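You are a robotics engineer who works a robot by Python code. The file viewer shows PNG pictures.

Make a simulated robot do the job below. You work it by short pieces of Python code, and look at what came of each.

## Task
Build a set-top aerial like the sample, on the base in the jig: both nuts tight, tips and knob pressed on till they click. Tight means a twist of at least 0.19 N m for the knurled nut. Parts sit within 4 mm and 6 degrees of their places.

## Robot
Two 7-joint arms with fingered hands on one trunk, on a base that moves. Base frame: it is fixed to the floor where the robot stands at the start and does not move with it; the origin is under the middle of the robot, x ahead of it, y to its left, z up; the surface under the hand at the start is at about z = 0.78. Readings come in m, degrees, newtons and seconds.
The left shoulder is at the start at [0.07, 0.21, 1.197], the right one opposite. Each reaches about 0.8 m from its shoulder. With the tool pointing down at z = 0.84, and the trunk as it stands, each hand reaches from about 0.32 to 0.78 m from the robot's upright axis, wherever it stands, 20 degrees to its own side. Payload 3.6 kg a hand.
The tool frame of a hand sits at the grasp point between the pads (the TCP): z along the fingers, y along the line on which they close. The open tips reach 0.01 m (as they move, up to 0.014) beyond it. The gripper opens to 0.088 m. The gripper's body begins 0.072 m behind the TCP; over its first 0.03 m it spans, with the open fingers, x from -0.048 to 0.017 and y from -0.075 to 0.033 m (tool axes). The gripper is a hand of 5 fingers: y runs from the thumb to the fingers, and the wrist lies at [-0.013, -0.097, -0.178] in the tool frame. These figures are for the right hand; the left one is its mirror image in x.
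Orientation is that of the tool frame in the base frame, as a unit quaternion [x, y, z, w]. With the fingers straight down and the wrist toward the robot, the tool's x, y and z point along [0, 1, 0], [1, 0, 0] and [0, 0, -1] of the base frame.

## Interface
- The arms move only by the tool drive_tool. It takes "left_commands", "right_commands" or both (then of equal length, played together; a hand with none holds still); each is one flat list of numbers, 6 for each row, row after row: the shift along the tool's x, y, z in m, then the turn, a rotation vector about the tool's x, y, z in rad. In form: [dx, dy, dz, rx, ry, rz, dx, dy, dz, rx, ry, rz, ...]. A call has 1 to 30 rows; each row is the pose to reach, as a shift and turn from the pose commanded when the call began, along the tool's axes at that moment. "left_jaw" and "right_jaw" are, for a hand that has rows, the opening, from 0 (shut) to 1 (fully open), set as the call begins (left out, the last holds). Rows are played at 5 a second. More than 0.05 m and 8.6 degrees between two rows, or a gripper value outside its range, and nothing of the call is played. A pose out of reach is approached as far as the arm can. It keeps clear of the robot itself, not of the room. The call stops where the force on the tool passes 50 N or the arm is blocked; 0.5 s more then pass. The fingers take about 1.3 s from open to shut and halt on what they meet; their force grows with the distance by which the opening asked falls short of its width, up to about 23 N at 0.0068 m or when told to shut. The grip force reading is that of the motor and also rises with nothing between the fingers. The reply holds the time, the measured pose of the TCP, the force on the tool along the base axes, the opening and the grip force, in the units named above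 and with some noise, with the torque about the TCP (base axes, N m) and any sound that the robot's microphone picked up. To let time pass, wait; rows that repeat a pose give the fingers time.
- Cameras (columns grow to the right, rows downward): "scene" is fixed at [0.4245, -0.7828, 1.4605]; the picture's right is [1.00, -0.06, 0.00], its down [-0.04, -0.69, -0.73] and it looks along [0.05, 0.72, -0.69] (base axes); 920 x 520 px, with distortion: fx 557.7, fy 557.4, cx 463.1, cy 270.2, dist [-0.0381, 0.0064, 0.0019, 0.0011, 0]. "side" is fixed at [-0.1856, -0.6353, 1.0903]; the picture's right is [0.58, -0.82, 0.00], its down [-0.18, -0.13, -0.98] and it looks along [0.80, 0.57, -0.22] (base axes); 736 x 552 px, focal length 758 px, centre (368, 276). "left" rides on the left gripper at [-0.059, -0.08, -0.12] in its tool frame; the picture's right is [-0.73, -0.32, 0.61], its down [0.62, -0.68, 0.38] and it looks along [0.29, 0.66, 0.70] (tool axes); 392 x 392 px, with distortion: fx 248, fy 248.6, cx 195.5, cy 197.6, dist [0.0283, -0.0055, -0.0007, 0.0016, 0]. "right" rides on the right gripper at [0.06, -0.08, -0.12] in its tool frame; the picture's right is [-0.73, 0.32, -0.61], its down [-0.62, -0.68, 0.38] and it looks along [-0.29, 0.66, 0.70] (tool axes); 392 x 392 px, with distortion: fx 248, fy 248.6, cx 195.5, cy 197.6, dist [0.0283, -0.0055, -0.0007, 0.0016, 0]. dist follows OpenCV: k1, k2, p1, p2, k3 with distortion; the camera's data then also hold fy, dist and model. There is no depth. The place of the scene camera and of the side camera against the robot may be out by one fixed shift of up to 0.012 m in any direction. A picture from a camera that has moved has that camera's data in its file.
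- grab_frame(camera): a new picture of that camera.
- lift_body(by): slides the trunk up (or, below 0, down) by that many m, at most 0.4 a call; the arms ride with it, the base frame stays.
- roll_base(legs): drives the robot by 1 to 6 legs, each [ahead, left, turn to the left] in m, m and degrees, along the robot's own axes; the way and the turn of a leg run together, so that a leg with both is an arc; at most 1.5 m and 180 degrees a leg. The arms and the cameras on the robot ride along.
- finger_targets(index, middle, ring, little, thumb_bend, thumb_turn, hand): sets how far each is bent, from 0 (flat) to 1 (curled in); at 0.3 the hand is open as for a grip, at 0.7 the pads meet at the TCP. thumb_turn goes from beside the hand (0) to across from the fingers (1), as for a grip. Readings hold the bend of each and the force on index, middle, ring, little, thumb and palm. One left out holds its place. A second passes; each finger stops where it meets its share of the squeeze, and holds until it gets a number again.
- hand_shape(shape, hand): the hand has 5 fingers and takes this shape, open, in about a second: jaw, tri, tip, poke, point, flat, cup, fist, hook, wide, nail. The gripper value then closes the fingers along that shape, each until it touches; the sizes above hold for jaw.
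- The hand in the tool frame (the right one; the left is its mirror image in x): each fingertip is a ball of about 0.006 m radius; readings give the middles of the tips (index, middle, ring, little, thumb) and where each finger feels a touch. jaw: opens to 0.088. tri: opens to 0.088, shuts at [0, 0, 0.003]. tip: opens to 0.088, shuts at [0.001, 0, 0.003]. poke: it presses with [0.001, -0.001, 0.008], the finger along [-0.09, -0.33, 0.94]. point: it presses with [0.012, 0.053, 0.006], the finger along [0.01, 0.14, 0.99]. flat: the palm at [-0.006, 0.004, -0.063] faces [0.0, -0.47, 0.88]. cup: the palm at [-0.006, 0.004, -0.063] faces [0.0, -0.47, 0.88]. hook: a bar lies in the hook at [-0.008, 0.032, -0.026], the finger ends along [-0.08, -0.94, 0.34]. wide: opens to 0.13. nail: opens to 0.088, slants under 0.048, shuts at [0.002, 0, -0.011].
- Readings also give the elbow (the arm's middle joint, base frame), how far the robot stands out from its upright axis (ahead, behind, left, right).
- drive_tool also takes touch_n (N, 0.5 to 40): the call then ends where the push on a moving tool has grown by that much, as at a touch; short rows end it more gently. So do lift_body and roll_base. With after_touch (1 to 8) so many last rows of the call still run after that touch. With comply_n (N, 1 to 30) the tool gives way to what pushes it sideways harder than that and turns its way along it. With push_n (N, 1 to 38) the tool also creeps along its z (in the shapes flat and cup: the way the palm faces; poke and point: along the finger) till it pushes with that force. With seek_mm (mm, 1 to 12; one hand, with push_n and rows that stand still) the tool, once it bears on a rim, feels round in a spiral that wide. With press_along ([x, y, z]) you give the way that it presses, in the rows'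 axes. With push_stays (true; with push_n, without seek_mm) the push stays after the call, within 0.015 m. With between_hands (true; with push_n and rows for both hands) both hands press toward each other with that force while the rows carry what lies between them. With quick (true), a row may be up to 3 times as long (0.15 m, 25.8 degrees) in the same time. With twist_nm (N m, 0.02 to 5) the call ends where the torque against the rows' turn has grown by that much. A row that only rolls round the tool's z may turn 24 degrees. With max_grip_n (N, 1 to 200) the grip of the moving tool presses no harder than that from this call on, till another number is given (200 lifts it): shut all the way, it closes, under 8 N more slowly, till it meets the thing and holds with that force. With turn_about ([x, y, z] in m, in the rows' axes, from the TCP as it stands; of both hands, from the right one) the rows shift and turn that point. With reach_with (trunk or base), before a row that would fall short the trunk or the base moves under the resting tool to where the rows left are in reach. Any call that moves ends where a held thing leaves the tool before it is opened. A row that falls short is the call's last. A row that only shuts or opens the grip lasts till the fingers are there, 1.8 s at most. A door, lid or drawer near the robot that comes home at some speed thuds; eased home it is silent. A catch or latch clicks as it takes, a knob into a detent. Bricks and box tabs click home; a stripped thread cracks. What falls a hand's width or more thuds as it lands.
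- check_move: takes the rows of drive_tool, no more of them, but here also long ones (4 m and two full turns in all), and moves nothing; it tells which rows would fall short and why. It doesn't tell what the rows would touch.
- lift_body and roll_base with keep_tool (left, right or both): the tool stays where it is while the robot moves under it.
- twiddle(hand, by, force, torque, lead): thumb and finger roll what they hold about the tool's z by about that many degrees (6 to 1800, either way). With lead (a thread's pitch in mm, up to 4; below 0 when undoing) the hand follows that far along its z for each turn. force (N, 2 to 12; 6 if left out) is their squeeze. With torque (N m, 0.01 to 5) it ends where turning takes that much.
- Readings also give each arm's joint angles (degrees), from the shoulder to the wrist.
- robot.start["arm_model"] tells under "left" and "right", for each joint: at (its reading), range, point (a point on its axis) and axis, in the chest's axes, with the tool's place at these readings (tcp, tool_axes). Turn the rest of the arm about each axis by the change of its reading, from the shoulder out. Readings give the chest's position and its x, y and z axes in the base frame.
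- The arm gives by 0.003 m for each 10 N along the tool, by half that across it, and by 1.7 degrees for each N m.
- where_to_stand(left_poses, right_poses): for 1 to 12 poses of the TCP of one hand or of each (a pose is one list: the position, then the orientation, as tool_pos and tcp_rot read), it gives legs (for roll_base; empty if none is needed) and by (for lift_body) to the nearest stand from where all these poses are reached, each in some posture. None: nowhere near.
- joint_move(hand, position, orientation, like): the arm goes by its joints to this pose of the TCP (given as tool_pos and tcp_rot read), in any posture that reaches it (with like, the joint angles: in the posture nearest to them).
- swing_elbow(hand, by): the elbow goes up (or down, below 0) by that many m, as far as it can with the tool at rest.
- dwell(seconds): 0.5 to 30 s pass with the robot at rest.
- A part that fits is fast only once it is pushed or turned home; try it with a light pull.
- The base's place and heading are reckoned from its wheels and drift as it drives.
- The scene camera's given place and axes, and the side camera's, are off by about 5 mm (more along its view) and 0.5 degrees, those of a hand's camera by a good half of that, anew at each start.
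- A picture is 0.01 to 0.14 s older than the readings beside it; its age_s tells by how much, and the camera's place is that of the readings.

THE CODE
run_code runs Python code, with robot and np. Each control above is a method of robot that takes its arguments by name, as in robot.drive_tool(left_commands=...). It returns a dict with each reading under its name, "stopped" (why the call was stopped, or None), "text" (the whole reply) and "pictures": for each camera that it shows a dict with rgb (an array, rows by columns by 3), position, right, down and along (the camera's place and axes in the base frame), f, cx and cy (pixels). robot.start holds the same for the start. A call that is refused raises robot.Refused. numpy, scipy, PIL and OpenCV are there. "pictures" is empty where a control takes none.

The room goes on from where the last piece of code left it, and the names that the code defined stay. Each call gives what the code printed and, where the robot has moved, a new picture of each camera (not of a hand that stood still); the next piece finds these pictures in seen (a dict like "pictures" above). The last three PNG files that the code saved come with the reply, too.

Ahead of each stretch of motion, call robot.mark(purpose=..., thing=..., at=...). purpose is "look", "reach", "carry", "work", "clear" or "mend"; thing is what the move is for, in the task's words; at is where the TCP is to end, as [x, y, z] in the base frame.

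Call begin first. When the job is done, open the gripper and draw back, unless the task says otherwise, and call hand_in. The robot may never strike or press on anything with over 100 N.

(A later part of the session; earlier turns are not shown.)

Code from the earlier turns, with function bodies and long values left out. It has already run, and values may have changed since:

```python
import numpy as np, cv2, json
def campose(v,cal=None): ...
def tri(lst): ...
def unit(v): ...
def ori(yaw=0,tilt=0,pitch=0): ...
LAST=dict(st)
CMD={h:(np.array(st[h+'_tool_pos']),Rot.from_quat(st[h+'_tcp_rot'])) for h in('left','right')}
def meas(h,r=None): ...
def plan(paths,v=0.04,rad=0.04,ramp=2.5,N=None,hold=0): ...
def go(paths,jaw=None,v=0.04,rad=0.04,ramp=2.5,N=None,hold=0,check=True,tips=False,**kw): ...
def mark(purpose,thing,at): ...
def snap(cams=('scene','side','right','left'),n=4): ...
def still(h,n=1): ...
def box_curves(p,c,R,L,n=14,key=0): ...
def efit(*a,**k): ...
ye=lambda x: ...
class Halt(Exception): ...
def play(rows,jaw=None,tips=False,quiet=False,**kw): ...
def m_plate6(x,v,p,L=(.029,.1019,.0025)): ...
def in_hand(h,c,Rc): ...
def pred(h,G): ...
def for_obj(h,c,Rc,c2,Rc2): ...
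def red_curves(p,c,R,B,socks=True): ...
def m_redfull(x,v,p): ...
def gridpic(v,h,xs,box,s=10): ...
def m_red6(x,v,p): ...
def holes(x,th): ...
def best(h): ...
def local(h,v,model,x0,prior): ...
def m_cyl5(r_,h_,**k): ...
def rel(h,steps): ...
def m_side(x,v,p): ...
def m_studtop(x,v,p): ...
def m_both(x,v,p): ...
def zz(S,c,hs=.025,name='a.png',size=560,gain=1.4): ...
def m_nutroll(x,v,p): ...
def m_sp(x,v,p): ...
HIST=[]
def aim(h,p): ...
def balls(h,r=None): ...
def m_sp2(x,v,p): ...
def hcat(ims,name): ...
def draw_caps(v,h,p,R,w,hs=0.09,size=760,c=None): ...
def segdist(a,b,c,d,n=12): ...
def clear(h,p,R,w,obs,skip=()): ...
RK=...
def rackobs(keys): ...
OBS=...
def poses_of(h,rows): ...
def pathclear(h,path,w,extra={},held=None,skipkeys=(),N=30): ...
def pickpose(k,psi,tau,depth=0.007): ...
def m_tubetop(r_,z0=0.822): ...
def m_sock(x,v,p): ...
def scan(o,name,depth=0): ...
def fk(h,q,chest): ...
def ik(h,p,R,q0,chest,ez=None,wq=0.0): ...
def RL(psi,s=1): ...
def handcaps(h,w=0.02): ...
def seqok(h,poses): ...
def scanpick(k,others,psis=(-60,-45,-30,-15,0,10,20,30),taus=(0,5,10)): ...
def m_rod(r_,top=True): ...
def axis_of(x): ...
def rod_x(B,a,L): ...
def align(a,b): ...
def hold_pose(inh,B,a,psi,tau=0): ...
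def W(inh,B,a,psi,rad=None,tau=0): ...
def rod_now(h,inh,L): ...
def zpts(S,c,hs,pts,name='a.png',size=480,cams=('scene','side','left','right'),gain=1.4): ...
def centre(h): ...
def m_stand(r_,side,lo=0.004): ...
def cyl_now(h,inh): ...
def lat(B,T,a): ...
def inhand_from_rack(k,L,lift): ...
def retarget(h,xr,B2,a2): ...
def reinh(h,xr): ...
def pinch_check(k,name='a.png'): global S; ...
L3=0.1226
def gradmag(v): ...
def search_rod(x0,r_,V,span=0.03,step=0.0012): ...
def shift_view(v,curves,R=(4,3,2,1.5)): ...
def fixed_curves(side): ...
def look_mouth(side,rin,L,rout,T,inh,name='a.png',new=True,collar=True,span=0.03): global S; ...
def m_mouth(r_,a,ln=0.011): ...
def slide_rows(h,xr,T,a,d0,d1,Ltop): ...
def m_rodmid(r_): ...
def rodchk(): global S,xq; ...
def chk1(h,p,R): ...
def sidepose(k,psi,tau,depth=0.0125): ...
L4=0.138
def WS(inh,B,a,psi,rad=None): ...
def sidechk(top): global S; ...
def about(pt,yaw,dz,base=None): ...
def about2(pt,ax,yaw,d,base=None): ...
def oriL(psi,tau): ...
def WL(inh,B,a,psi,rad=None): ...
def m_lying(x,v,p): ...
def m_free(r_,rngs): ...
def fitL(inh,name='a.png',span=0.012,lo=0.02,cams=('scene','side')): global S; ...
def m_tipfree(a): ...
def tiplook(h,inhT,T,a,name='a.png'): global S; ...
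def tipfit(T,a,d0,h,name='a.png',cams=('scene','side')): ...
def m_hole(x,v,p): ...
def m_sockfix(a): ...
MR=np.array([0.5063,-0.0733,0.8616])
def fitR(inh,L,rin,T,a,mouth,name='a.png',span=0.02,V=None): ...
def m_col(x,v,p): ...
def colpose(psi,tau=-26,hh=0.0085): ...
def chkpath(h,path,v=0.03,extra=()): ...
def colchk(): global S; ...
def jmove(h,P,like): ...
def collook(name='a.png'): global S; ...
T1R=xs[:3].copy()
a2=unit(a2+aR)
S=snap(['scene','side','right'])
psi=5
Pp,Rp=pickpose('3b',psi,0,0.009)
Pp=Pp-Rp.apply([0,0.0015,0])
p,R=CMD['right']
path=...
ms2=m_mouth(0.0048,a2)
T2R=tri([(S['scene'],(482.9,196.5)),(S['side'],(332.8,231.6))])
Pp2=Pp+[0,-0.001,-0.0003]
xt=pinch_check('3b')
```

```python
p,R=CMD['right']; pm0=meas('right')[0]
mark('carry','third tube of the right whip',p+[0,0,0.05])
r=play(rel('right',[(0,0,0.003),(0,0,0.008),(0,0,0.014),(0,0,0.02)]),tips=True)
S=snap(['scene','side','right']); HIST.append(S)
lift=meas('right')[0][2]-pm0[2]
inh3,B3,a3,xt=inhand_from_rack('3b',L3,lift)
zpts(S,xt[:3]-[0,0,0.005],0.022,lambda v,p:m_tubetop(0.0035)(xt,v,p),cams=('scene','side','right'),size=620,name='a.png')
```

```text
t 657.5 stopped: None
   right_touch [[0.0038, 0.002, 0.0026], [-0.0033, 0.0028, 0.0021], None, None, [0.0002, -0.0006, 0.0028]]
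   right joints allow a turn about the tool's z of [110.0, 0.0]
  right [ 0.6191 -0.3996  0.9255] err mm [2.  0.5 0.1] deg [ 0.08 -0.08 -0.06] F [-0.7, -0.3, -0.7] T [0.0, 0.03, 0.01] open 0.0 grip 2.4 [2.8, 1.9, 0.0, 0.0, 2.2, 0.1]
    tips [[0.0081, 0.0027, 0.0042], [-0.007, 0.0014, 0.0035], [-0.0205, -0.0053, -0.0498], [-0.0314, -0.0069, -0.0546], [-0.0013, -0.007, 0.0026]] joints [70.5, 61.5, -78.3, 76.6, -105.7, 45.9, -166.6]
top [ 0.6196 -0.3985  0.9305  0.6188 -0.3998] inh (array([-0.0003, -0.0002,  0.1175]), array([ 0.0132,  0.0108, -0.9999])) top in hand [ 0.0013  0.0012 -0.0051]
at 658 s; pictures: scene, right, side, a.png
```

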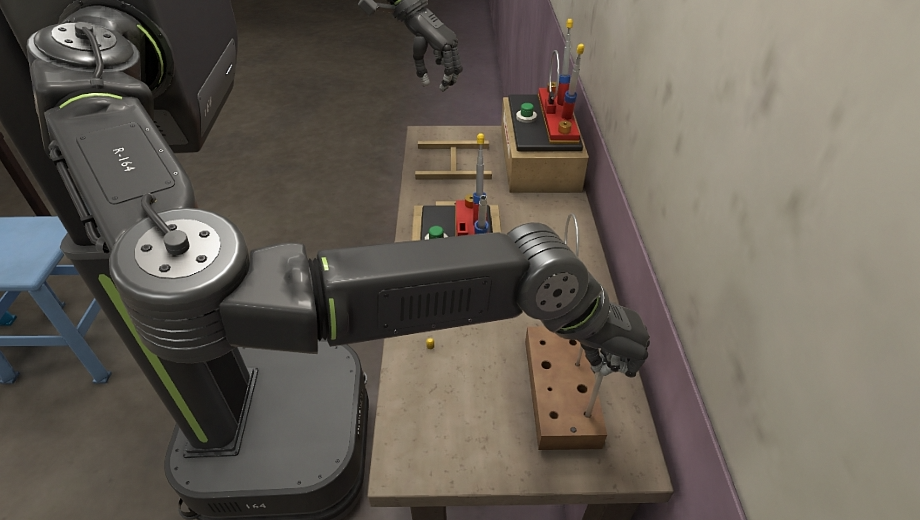

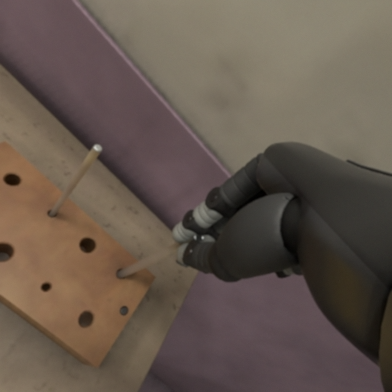

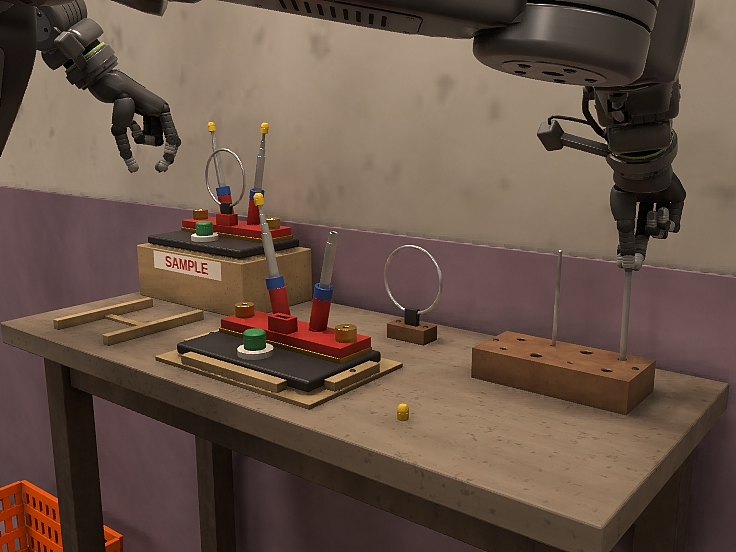

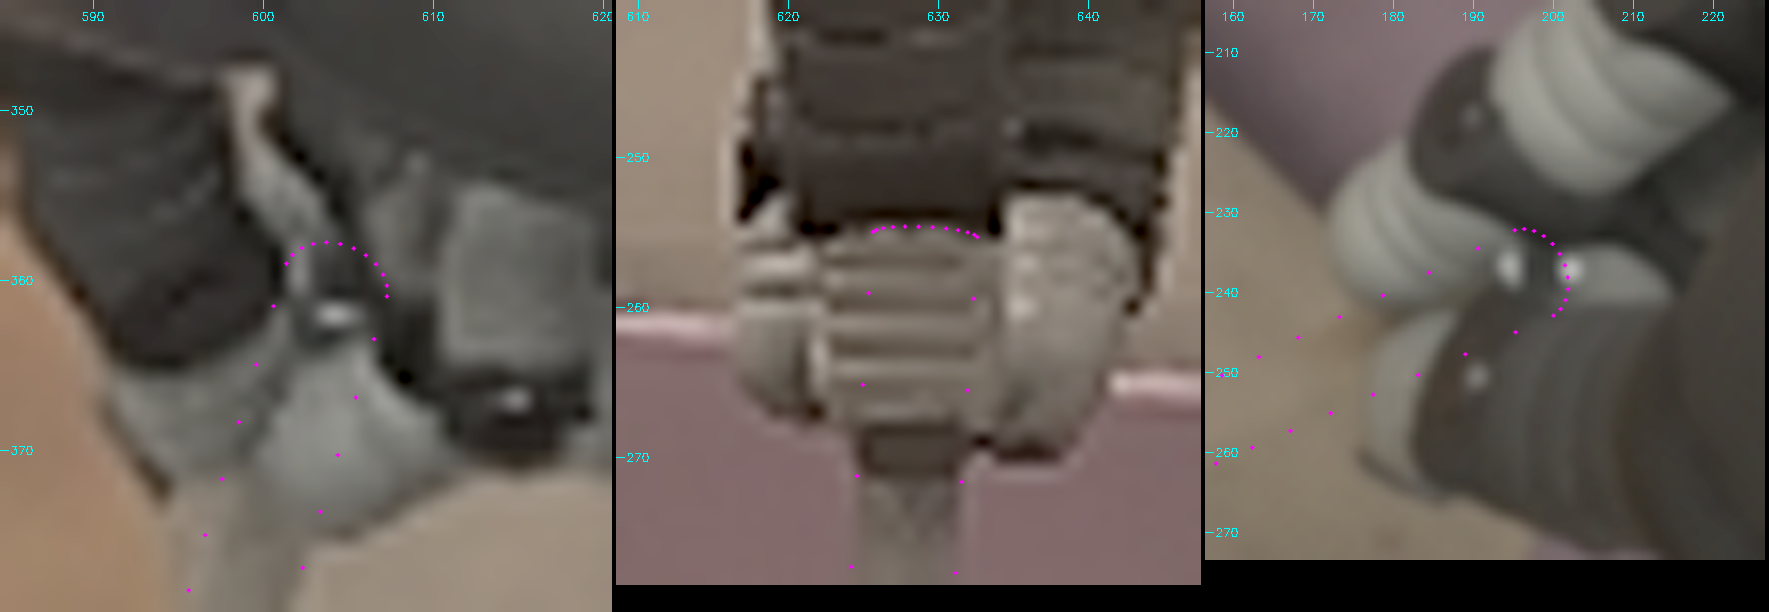

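```python
INRACK=['4a']; up=np.array([0,0,1.])
OBS['rodR']=(tuple(MR),tuple(T2R),0.0062)
p,R=CMD['right']; e=best('right')[0]-p
Bend=T2R+a2*0.014
path=[(p+[0,0,0.05],R,0.018),W(inh3,[0.565,-0.27,0.955],unit(up+0.4*(a2-up)),6,0.08),W(inh3,T2R+a2*0.028+[0.004,-0.02,0],a2,12,0.02),W(inh3,Bend,a2,13)]
print(chkpath('right',path,0.03,extra=[W(inh3,T2R-a2*0.05,a2,13),W(inh3,T2R-a2*0.11,a2,13)]))
pathclear('right',path,0.0,held=(inh3[0],inh3[0]+inh3[1]*L3,0.0035))
print(len(plan({'right':path},v=0.03)['right']),path[-1][0])
```

```text
every row is in reach
clear mm [(np.float64(4.3), 'held', 'rodR', 29), (np.float64(27.4), 'held', '4a', 10), (np.float64(88.6), 'held', 'sockR', 29), (np.float64(106.7), 'held', 'rodL', 29)]
16 [ 0.5033 -0.1192  1.0709]
at 658 s; pictures: scene, side
```

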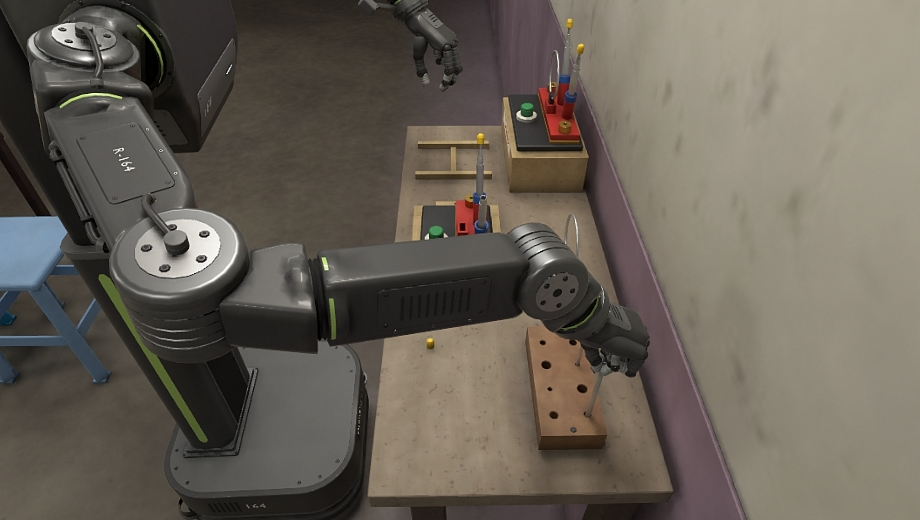

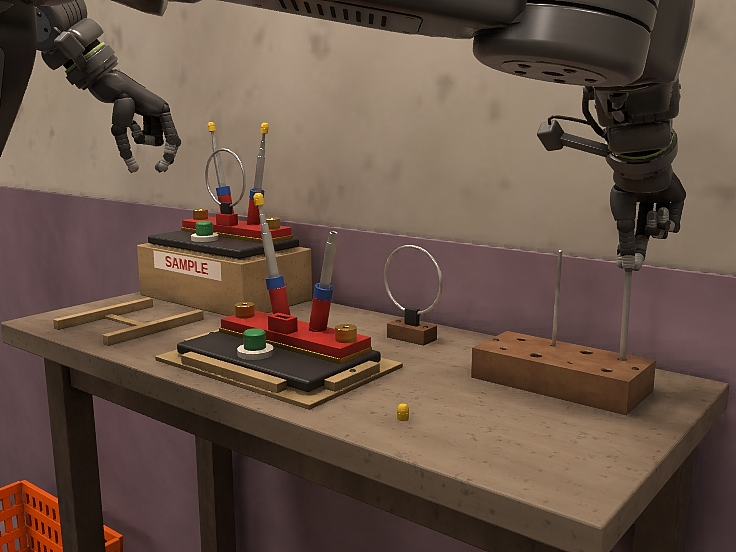

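```python
mark('carry','third tube of the right whip',path[-1][0])
go({'right':path},v=0.024,ramp=3.5,tips=True)
xr,xm=look_mouth('R',0.0035,L3,0.0048,T2R,inh3,span=0.03); inh3b=reinh('right',xr); print(inh3b)
```

```text
t 661.9 stopped: None
   right_touch [[0.0038, 0.0034, -0.0004], [-0.0032, 0.0032, 0.0007], None, None, [0.0001, -0.0004, 0.0012]]
   right joints allow a turn about the tool's z of [120.0, -30.0]
  right [ 0.5044 -0.1187  1.0725] err mm [1.1 0.5 1.6] deg [-0.11  0.03 -0.26] F [-0.2, -0.4, 0.4] T [0.01, 0.03, -0.01] open 0.0 grip 2.2 [2.4, 2.2, 0.0, 0.0, 1.8, 0.0]
    tips [[0.0073, 0.0011, 0.0026], [-0.0062, 0.0006, 0.0035], [-0.0205, -0.0053, -0.0498], [-0.0308, -0.0073, -0.0544], [-0.0005, -0.0044, 0.0029]] joints [82.9, 54.4, -74.1, 122.5, -116.5, 68.9, -118.3]
hand view shift 0.25 1.68
pred [ 0.5065 -0.0949  0.9576 -0.0012 -0.0205  0.1226] 
fit  [ 0.5186 -0.0859  0.961  -0.0106 -0.0286  0.1226] [ -6.041  -15.9717]
mouth [ 0.5057 -0.0925  0.9419] lat,h (array([0.0131, 0.0101, 0.0023]), np.float64(0.017115108166584698))
(array([0.0063, 0.0138, 0.1164]), array([-0.0414, -0.0935, -0.9948]))
at 662 s; pictures: scene, right, side, a.png
```

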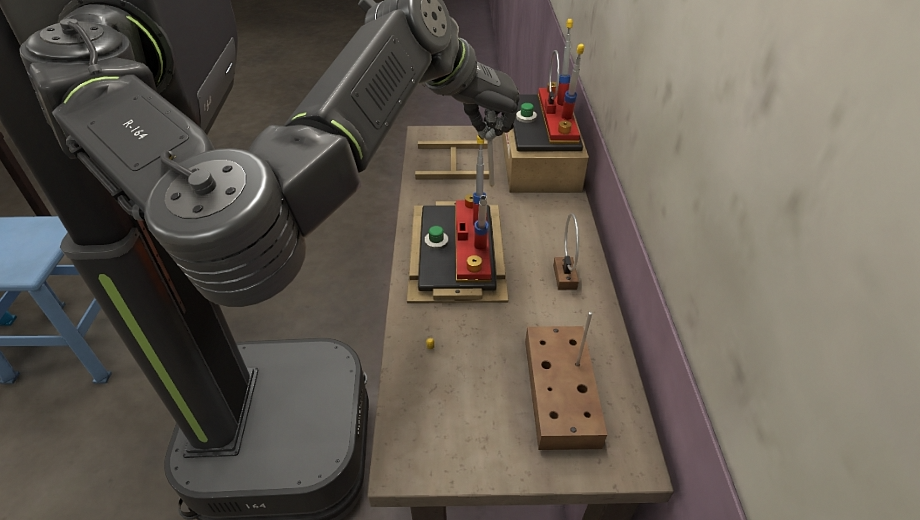

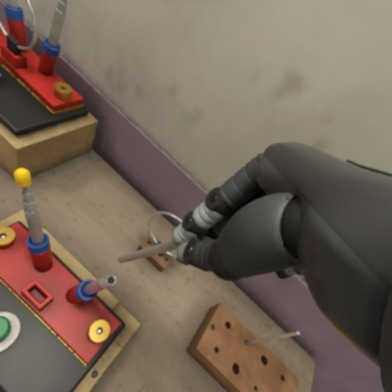

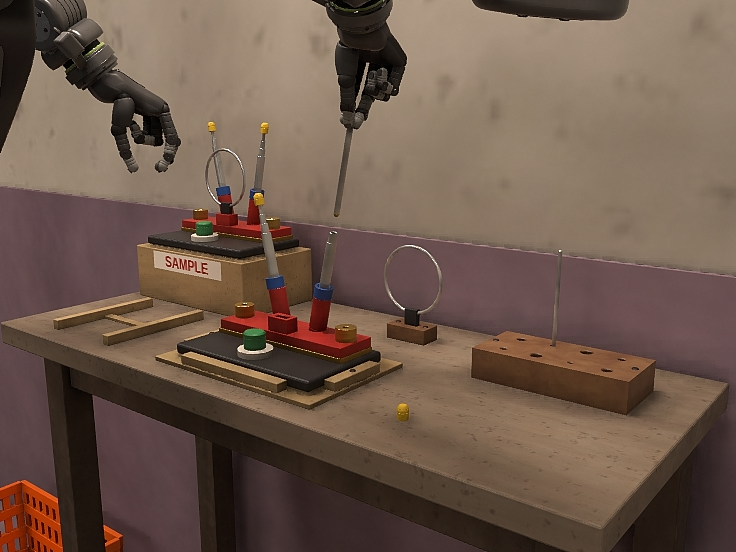

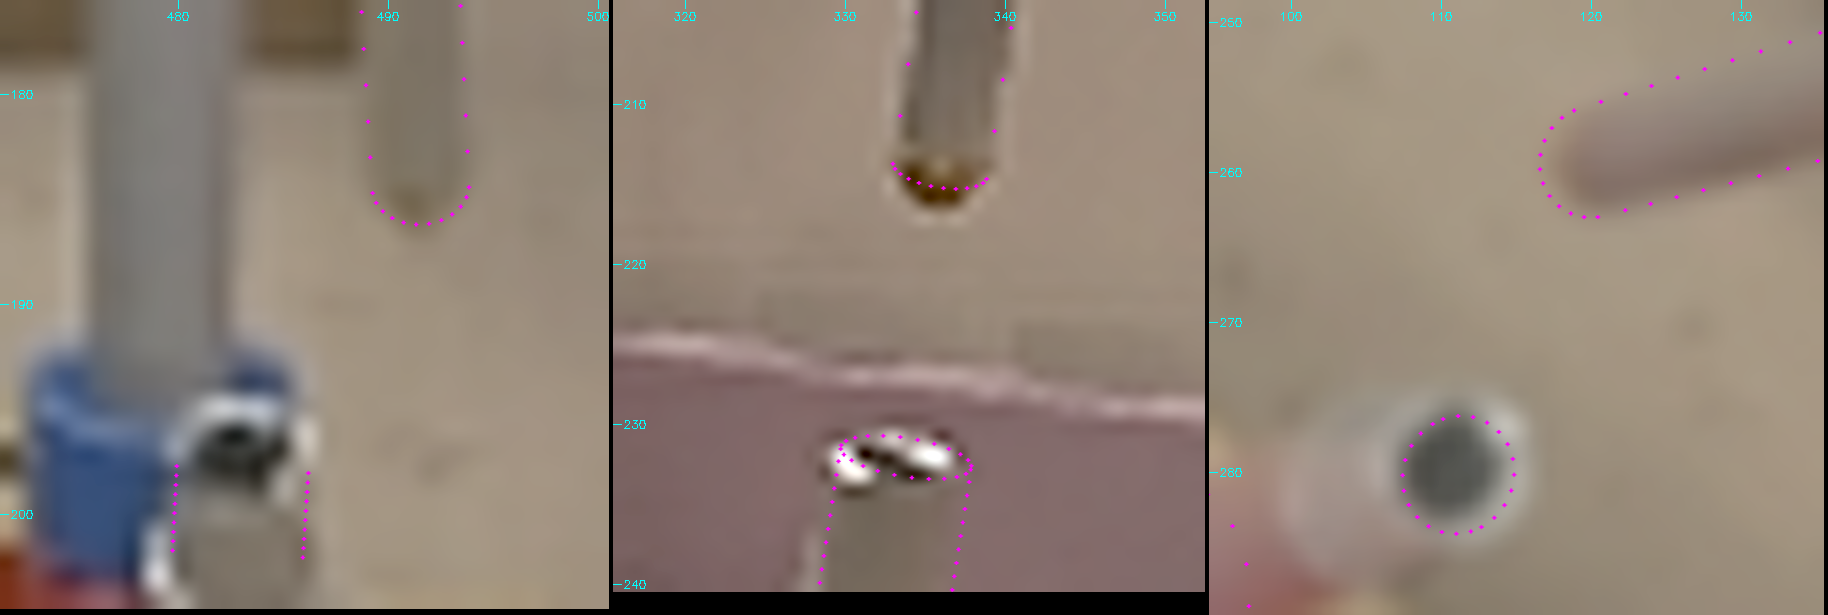

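```python
T2R=np.array([0.5056,-0.0917,0.9421])
pe,Re=retarget('right',xr,T2R+a2*0.007,a2)
mark('carry','third tube of the right whip',pe)
go({'right':[(pe,Re)]},v=0.012,ramp=2,tips=True)
xr,xm=look_mouth('R',0.0035,L3,0.0048,T2R,inh3b,span=0.015); inh3c=reinh('right',xr); print(inh3c)
```

```text
t 663.4 stopped: None
   right_touch [[0.0039, 0.0032, -0.0008], [-0.0027, 0.0032, 0.0009], None, None, [-0.0007, -0.0005, 0.0018]]
   right joints allow a turn about the tool's z of [100.0, -30.0]
  right [ 0.5023 -0.1176  1.0617] err mm [ 1.8  0.7 -0.2] deg [ 0.09  0.15 -0.03] F [0.2, 0.0, -0.1] T [0.01, 0.01, 0.01] open 0.0 grip 2.6 [2.3, 2.3, 0.0, 0.0, 1.7, 0.0]
    tips [[0.0073, 0.0011, 0.0026], [-0.0062, 0.0006, 0.0035], [-0.0205, -0.0053, -0.0498], [-0.0308, -0.0073, -0.0544], [-0.0005, -0.0044, 0.0029]] joints [88.6, 51.8, -79.9, 119.1, -110.8, 71.4, -120.5]
hand view shift -0.33 0.52
pred [ 0.5056 -0.0917  0.9481 -0.001  -0.0212  0.1226] 
fit  [ 0.507  -0.091   0.9483 -0.0024 -0.0219  0.1226] [ -1.3993 -12.3517]
mouth [ 0.5064 -0.0917  0.9421] lat,h (array([0.0007, 0.0019, 0.0004]), np.float64(0.005943667811257141))
(array([0.0067, 0.0153, 0.1162]), array([-0.045 , -0.1088, -0.9931]))
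at 663 s; pictures: scene, right, side, a.png
```

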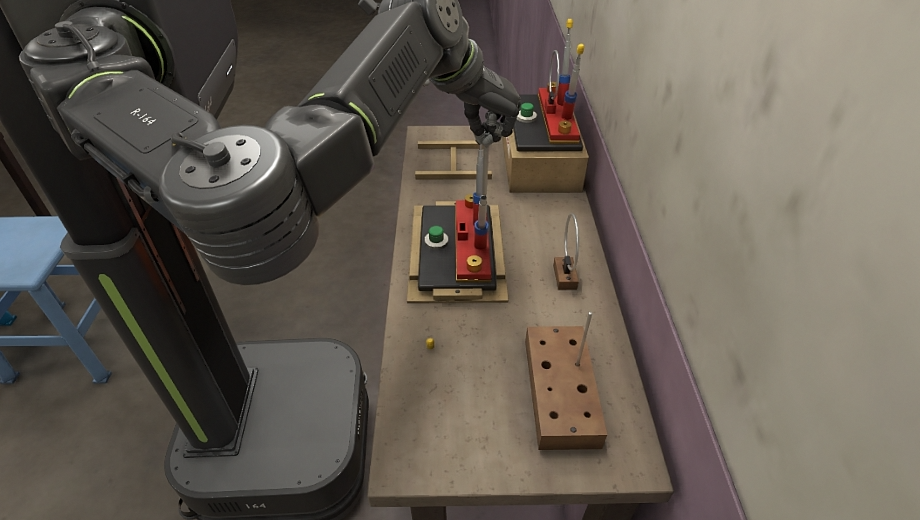

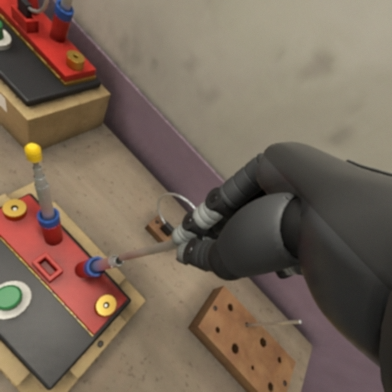

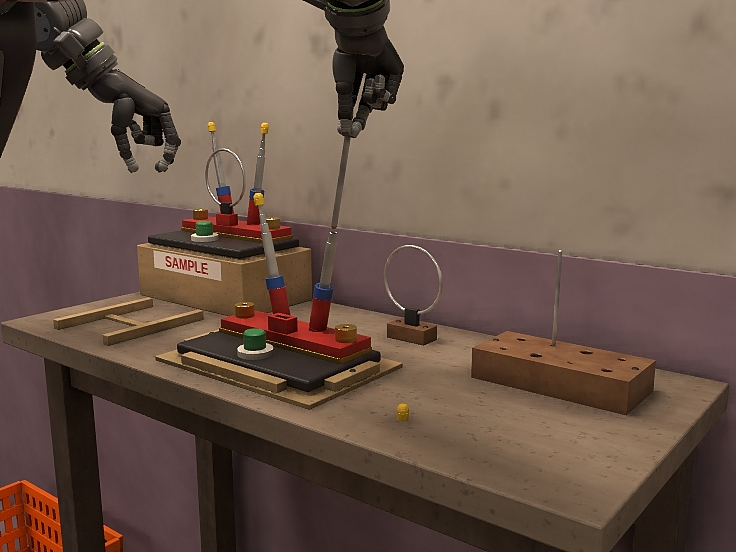

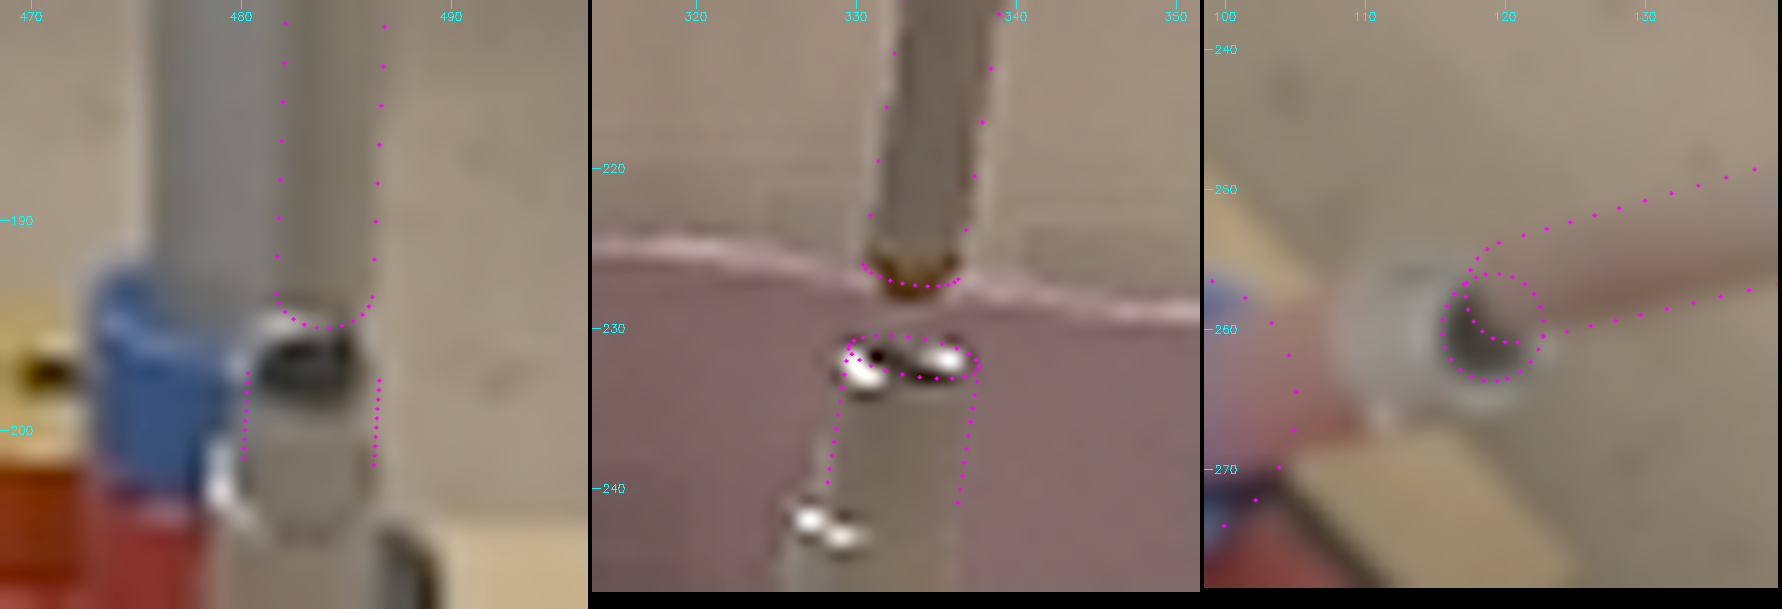

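```python
tr=np.array([-0.0011,-0.0016,-0.0003])
steps=[tr*0.8-a2*0.0002,tr-a2*0.001,tr-a2*0.0025,tr-a2*0.0045,tr-a2*0.0065,tr-a2*0.009,tr-a2*0.0115,tr-a2*0.014]
mark('carry','third tube of the right whip',CMD['right'][0]+steps[-1])
r=play(rel('right',steps),touch_n=2,tips=True)
xr,xm=look_mouth('R',0.0035,L3,0.0048,T2R,inh3c,span=0.01)
```

```text
t 665.7 stopped: None
   right_touch [[0.0041, 0.0031, 0.0005], [-0.0023, 0.0037, 0.0009], None, None, [0.0001, 0.0004, 0.0023]]
   right joints allow a turn about the tool's z of [110.0, -30.0]
  right [ 0.4988 -0.1171  1.047 ] err mm [-0.7 -0.1 -0.9] deg [ 0.09  0.15 -0.03] F [-0.2, 0.8, -1.0] T [0.01, 0.0, 0.01] open 0.0 grip 2.1 [2.2, 2.3, 0.0, 0.0, 1.7, 0.0]
    tips [[0.0073, 0.0011, 0.0026], [-0.0062, 0.0006, 0.0035], [-0.0205, -0.0053, -0.0498], [-0.0308, -0.0073, -0.0544], [-0.0005, -0.0044, 0.0029]] joints [86.8, 51.9, -80.8, 119.8, -113.1, 70.2, -119.6]
hand view shift -1.04 0.57
pred [ 0.5042 -0.0899  0.9331 -0.0024 -0.0218  0.1226] 
fit  [ 0.506  -0.089   0.9296 -0.0028 -0.0214  0.1226] [ -1.5898 -12.0947]
mouth [ 0.5051 -0.0926  0.9427] lat,h (array([0.0008, 0.0007, 0.0002]), np.float64(-0.013600871643398058))
at 666 s; pictures: scene, right, side, a.png
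```

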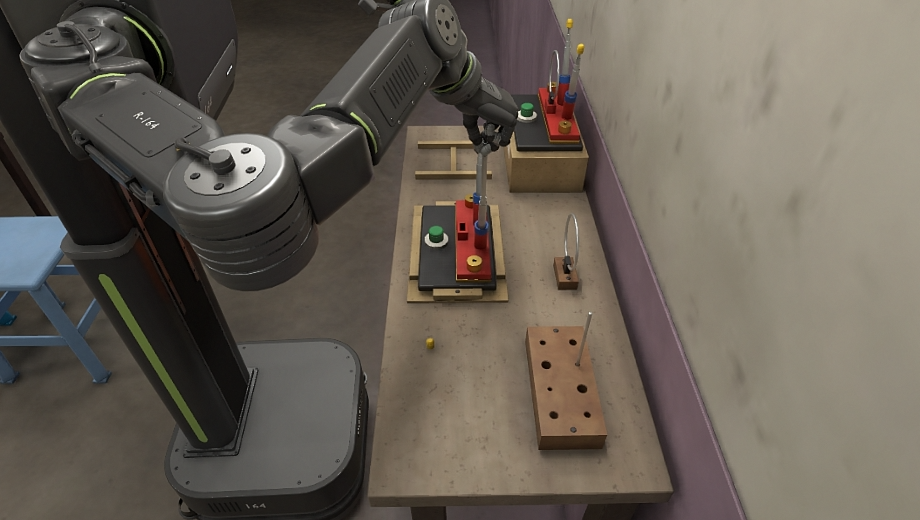

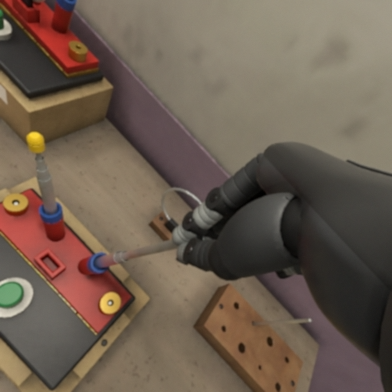

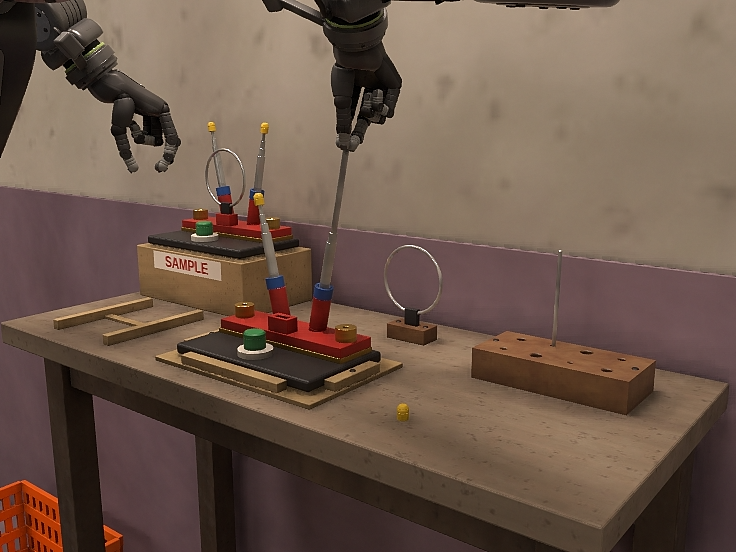

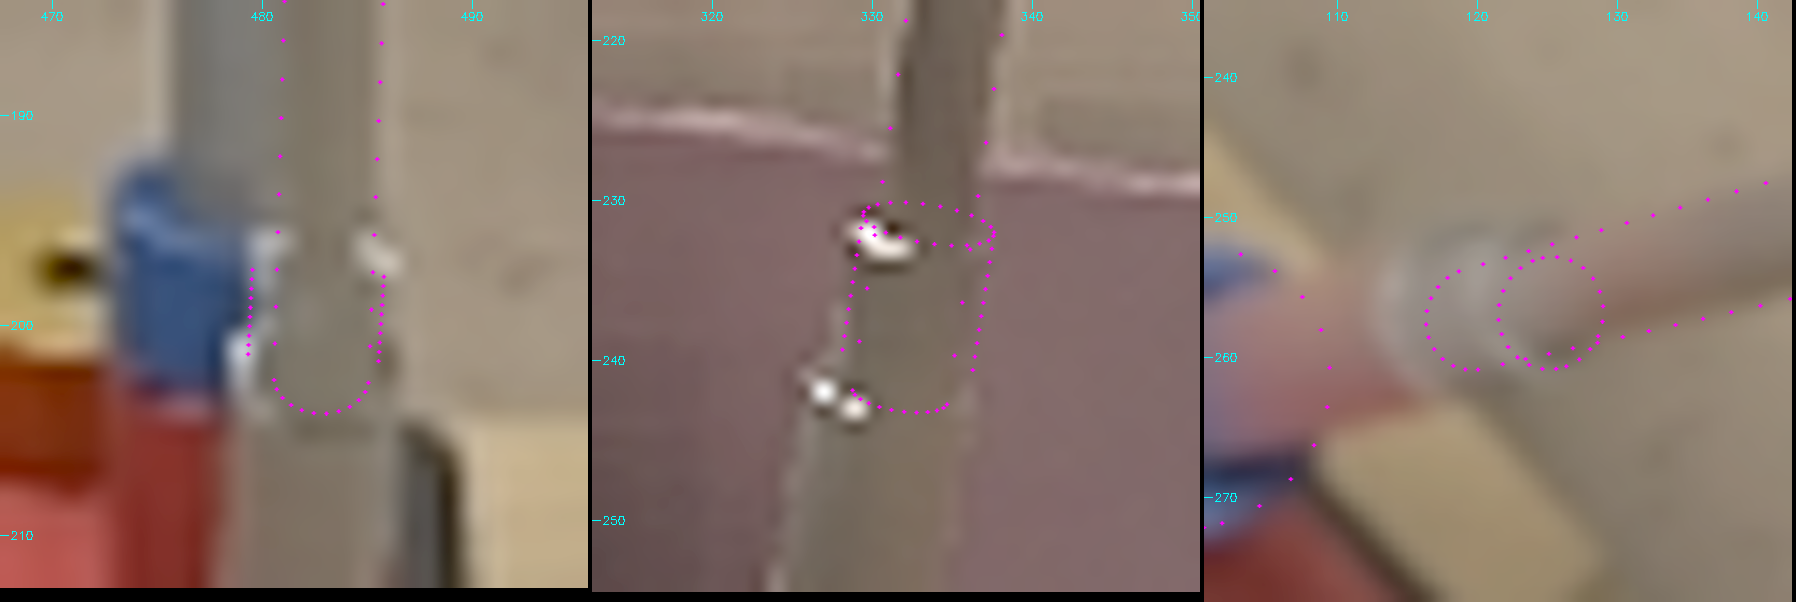

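```python
xr2=xr.copy(); ax=axis_of(xr); xr2[:3]=xr[:3]+ax*0.0038
print(lat(xr2[:3],T2R,a2))
rows=slide_rows('right',xr2,T2R,a2,0.0091,0.103,L3)
p0,R0_=CMD['right']; pe=p0+R0_.apply(rows['right'][-1,:3]); print(len(rows['right']),pe)
mark('carry','third tube of the right whip',pe)
r=play(rows,touch_n=3,tips=True)
S=snap(['scene','side','right']); HIST.append(S)
zpts(S,T2R+a2*0.01,0.03,lambda v,p:m_mouth(0.0048,a2)(T2R,v,p),cams=('scene','side','right'),size=620,name='a.png')
```

```text
(array([0.0002, 0.    , 0.    ]), np.float64(-0.009003321565802342))
24 [ 0.5022 -0.097   0.9551]
t 671.0 stopped: None
   right_touch [[0.0033, 0.0037, 0.0002], [-0.0031, 0.0026, 0.0008], None, None, [0.0001, -0.0002, 0.0025]]
   right joints allow a turn about the tool's z of [120.0, -30.0]
  right [ 0.5035 -0.0973  0.957 ] err mm [ 1.3 -0.3  1.9] deg [-0.08 -0.11 -0.3 ] F [0.3, 0.0, -1.2] T [-0.01, -0.02, 0.02] open 0.0 grip 2.4 [2.3, 2.3, 0.0, 0.1, 1.6, 0.0]
    tips [[0.0073, 0.0011, 0.0026], [-0.0062, 0.0006, 0.0035], [-0.0205, -0.0053, -0.0498], [-0.0308, -0.0073, -0.0544], [-0.0005, -0.0044, 0.0029]] joints [77.1, 47.7, -86.2, 116.9, -126.5, 64.1, -115.0]
at 671 s; pictures: scene, right, side, a.png
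```

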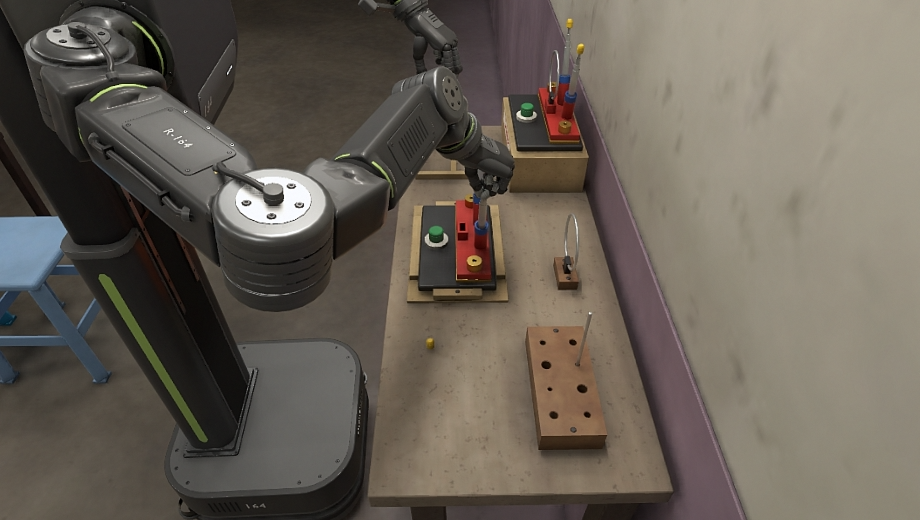

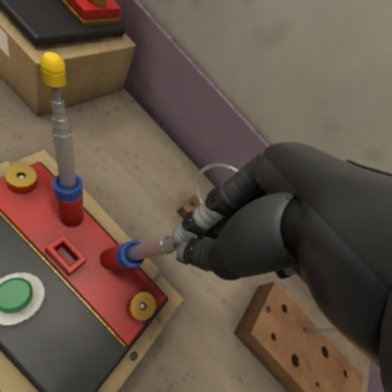

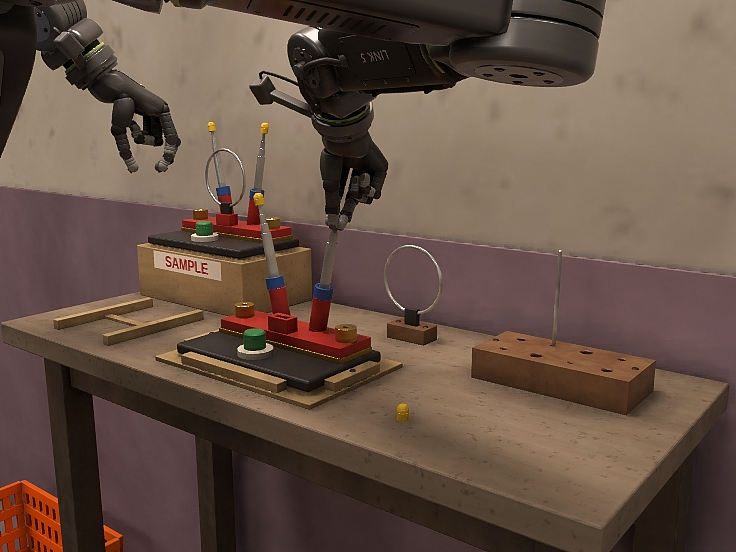

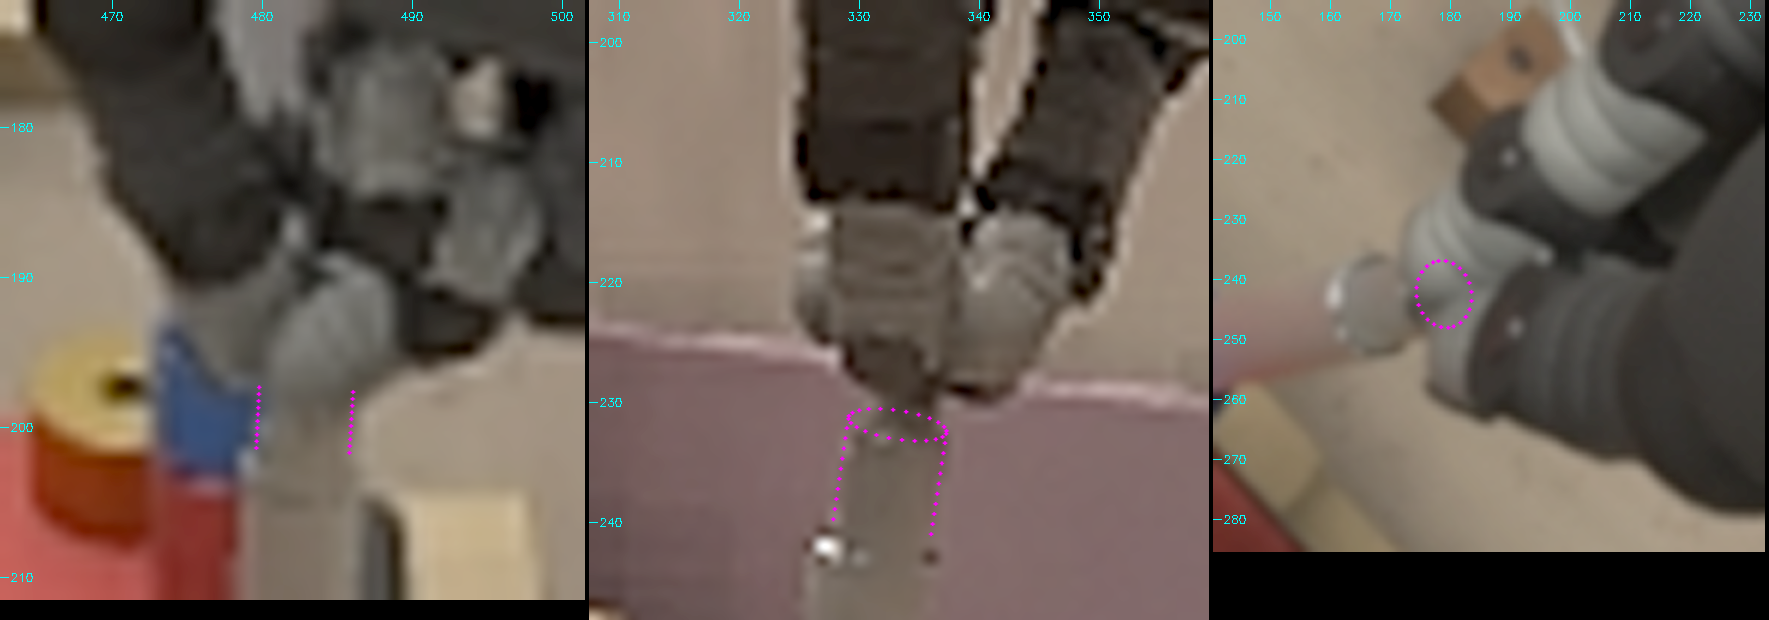

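```python
T3R=T2R+a2*0.012
OBS['rodR']=(tuple(MR),tuple(T3R),0.0062)
pk=np.array([0.002,-0.001,-0.0075])
def inh_nail(turn,depth=0.015):
    a=np.array([np.cos(np.radians(turn)),0,np.sin(np.radians(turn))]); return (pk-a*(L4-depth),a)
def nailpose(psi,tau=-90,depth=0.015,back=0):
    R=ori(psi,tau); return np.array(RK['4a'][:3])-[0,0,depth]-R.apply(pk+[0,0,back]),R
p,R=CMD['right']
for psi in(-40,-30,-20,-10,0):
    Pn,Rn=nailpose(psi); Pb,_=nailpose(psi,back=0.045)
    path=[(p+a2*0.035,R,0.02),(np.array([0.53,-0.25,1.0]),ori((psi+10)/2,-50),0.08),(Pb+[0,0,0.01],Rn)]
    for ps2 in(-20,-10,0,10):
        i0=inh_nail(0); i1=inh_nail(22)
        ex=[(Pn,Rn),(Pn+[0,0,0.05],Rn),WS(i0,[0.57,-0.23,0.96],up,(psi+ps2)/2),WS(i0,T3R+a2*0.02,a2,ps2),WS(i1,T3R+a2*0.007,a2,ps2),WS(i1,T3R-a2*0.04,a2,ps2),WS(i1,T3R-a2*0.085,a2,ps2)]
        print(psi,ps2,len(plan({'right':path},v=0.035)['right']),chkpath('right',path,0.035,extra=ex))
```

```text
-40 -20 20 every row is in reach
-40 -10 20 every row is in reach
-40 0 20 every row is in reach
-40 10 20 every row is in reach
-30 -20 19 right hand would fall short: row 18, 19, 20, 26 (row 18: joint 7 at its end (1 is at the shoulder); short by 0.012 m and 3.0 degrees; another posture of the arm reaches t
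-30 -10 19 right hand would fall short: row 18, 19, 20 (row 18: joint 7 at its end (1 is at the shoulder); short by 0.012 m and 3.0 degrees; another posture of the arm reaches the l
-30 0 19 right hand would fall short: row 18, 19, 20 (row 18: joint 7 at its end (1 is at the shoulder); short by 0.012 m and 3.0 degrees; another posture of the arm reaches the l
-30 10 19 right hand would fall short: row 18, 19, 20 (row 18: joint 7 at its end (1 is at the shoulder); short by 0.012 m and 3.0 degrees; another posture of the arm reaches the l
-20 -20 18 right hand would fall short: row 15, 16, 17, 18, 19, 25 (row 15: joint 7 at its end (1 is at the shoulder); short by 0.004 m and 1.0 degrees; another posture of the arm r
-20 -10 18 right hand would fall short: row 15, 16, 17, 18, 19 (row 15: joint 7 at its end (1 is at the shoulder); short by 0.004 m and 1.0 degrees; another posture of the arm reach
-20 0 18 right hand would fall short: row 15, 16, 17, 18, 19 (row 15: joint 7 at its end (1 is at the shoulder); short by 0.004 m and 1.0 degrees; another posture of the arm reach
-20 10 18 right hand would fall short: row 15, 16, 17, 18, 19 (row 15: joint 7 at its end (1 is at the shoulder); short by 0.004 m and 1.0 degrees; another posture of the arm reach
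-10 -20 18 right hand would fall short: row 14, 15, 16, 17, 18, 19, 20, 25 (row 14: joint 7 at its end (1 is at the shoulder); short by 0.01 m and 2.0 degrees; another posture of th
-10 -10 18 right hand would fall short: row 14, 15, 16, 17, 18, 19, 20 (row 14: joint 7 at its end (1 is at the shoulder); short by 0.01 m and 2.0 degrees; another posture of the ar
-10 0 18 right hand would fall short: row 14, 15, 16, 17, 18, 19, 20 (row 14: joint 7 at its end (1 is at the shoulder); short by 0.01 m and 2.0 degrees; another posture of the ar
-10 10 18 right hand would fall short: row 14, 15, 16, 17, 18, 19, 20 (row 14: joint 7 at its end (1 is at the shoulder); short by 0.01 m and 2.0 degrees; another posture of the ar
0 -20 17 right hand would fall short: row 12, 13, 14, 15, 16, 17, 18, 19, 24 (row 12: joint 7 at its end (1 is at the shoulder); short by 0.009 m and 2.0 degrees; another posture 
0 -10 17 right hand would fall short: row 12, 13, 14, 15, 16, 17, 18, 19 (row 12: joint 7 at its end (1 is at the shoulder); short by 0.009 m and 2.0 degrees; another posture of t
0 0 17 right hand would fall short: row 12, 13, 14, 15, 16, 17, 18, 19, 20 (row 12: joint 7 at its end (1 is at the shoulder); short by 0.009 m and 2.0 degrees; another posture 
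0 10 17 right hand would fall short: row 12, 13, 14, 15, 16, 17, 18, 19, 20 (row 12: joint 7 at its end (1 is at the shoulder); short by 0.009 m and 2.0 degrees; another posture
at 671 s; pictures: scene, side
```

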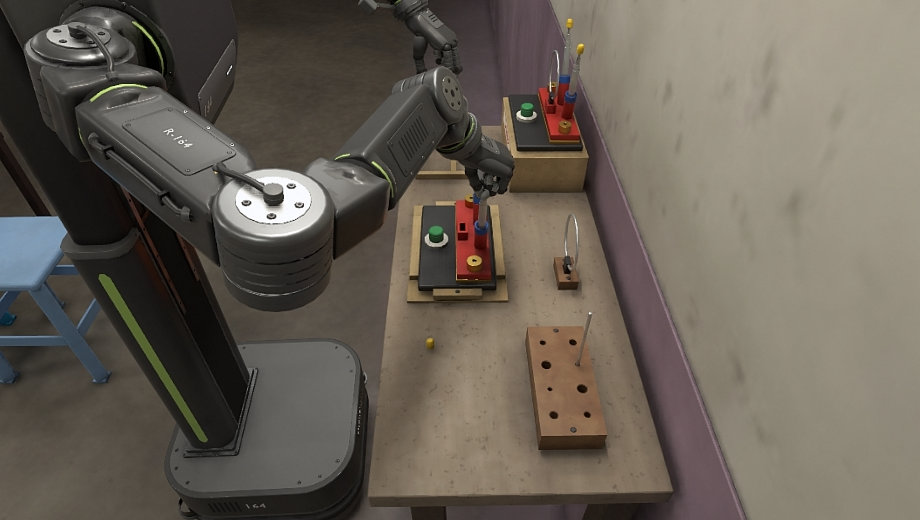

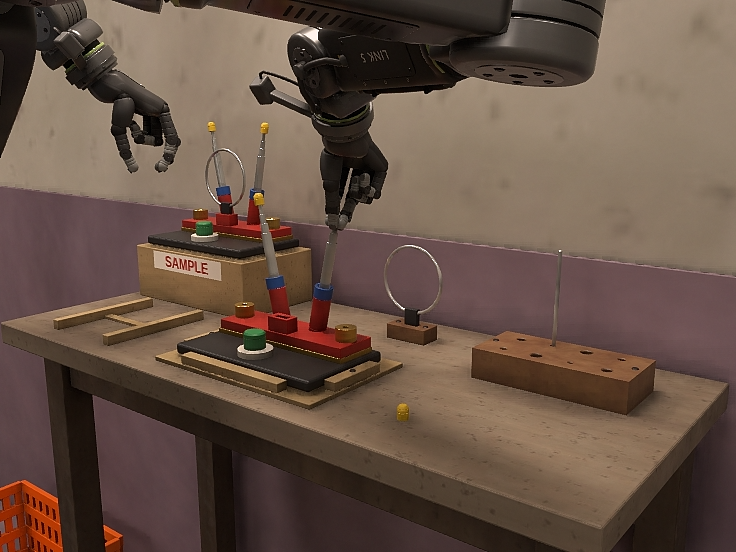

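```python
S=snap(['scene','side','left']);
zpts(S,T2R,0.06,lambda v,p:[np.array([T2R,T1R,T3R])],cams=('left',),size=700,name='a.png')
print(campose(S['left'])[0])
chest=(LAST['chest_position'] if 'chest_position' in LAST else None); print([k for k in LAST if 'chest' in k])
```

```text
[0.3473 0.1403 1.1409]
['chest position', 'chest axes']
at 671 s; pictures: a.png
```

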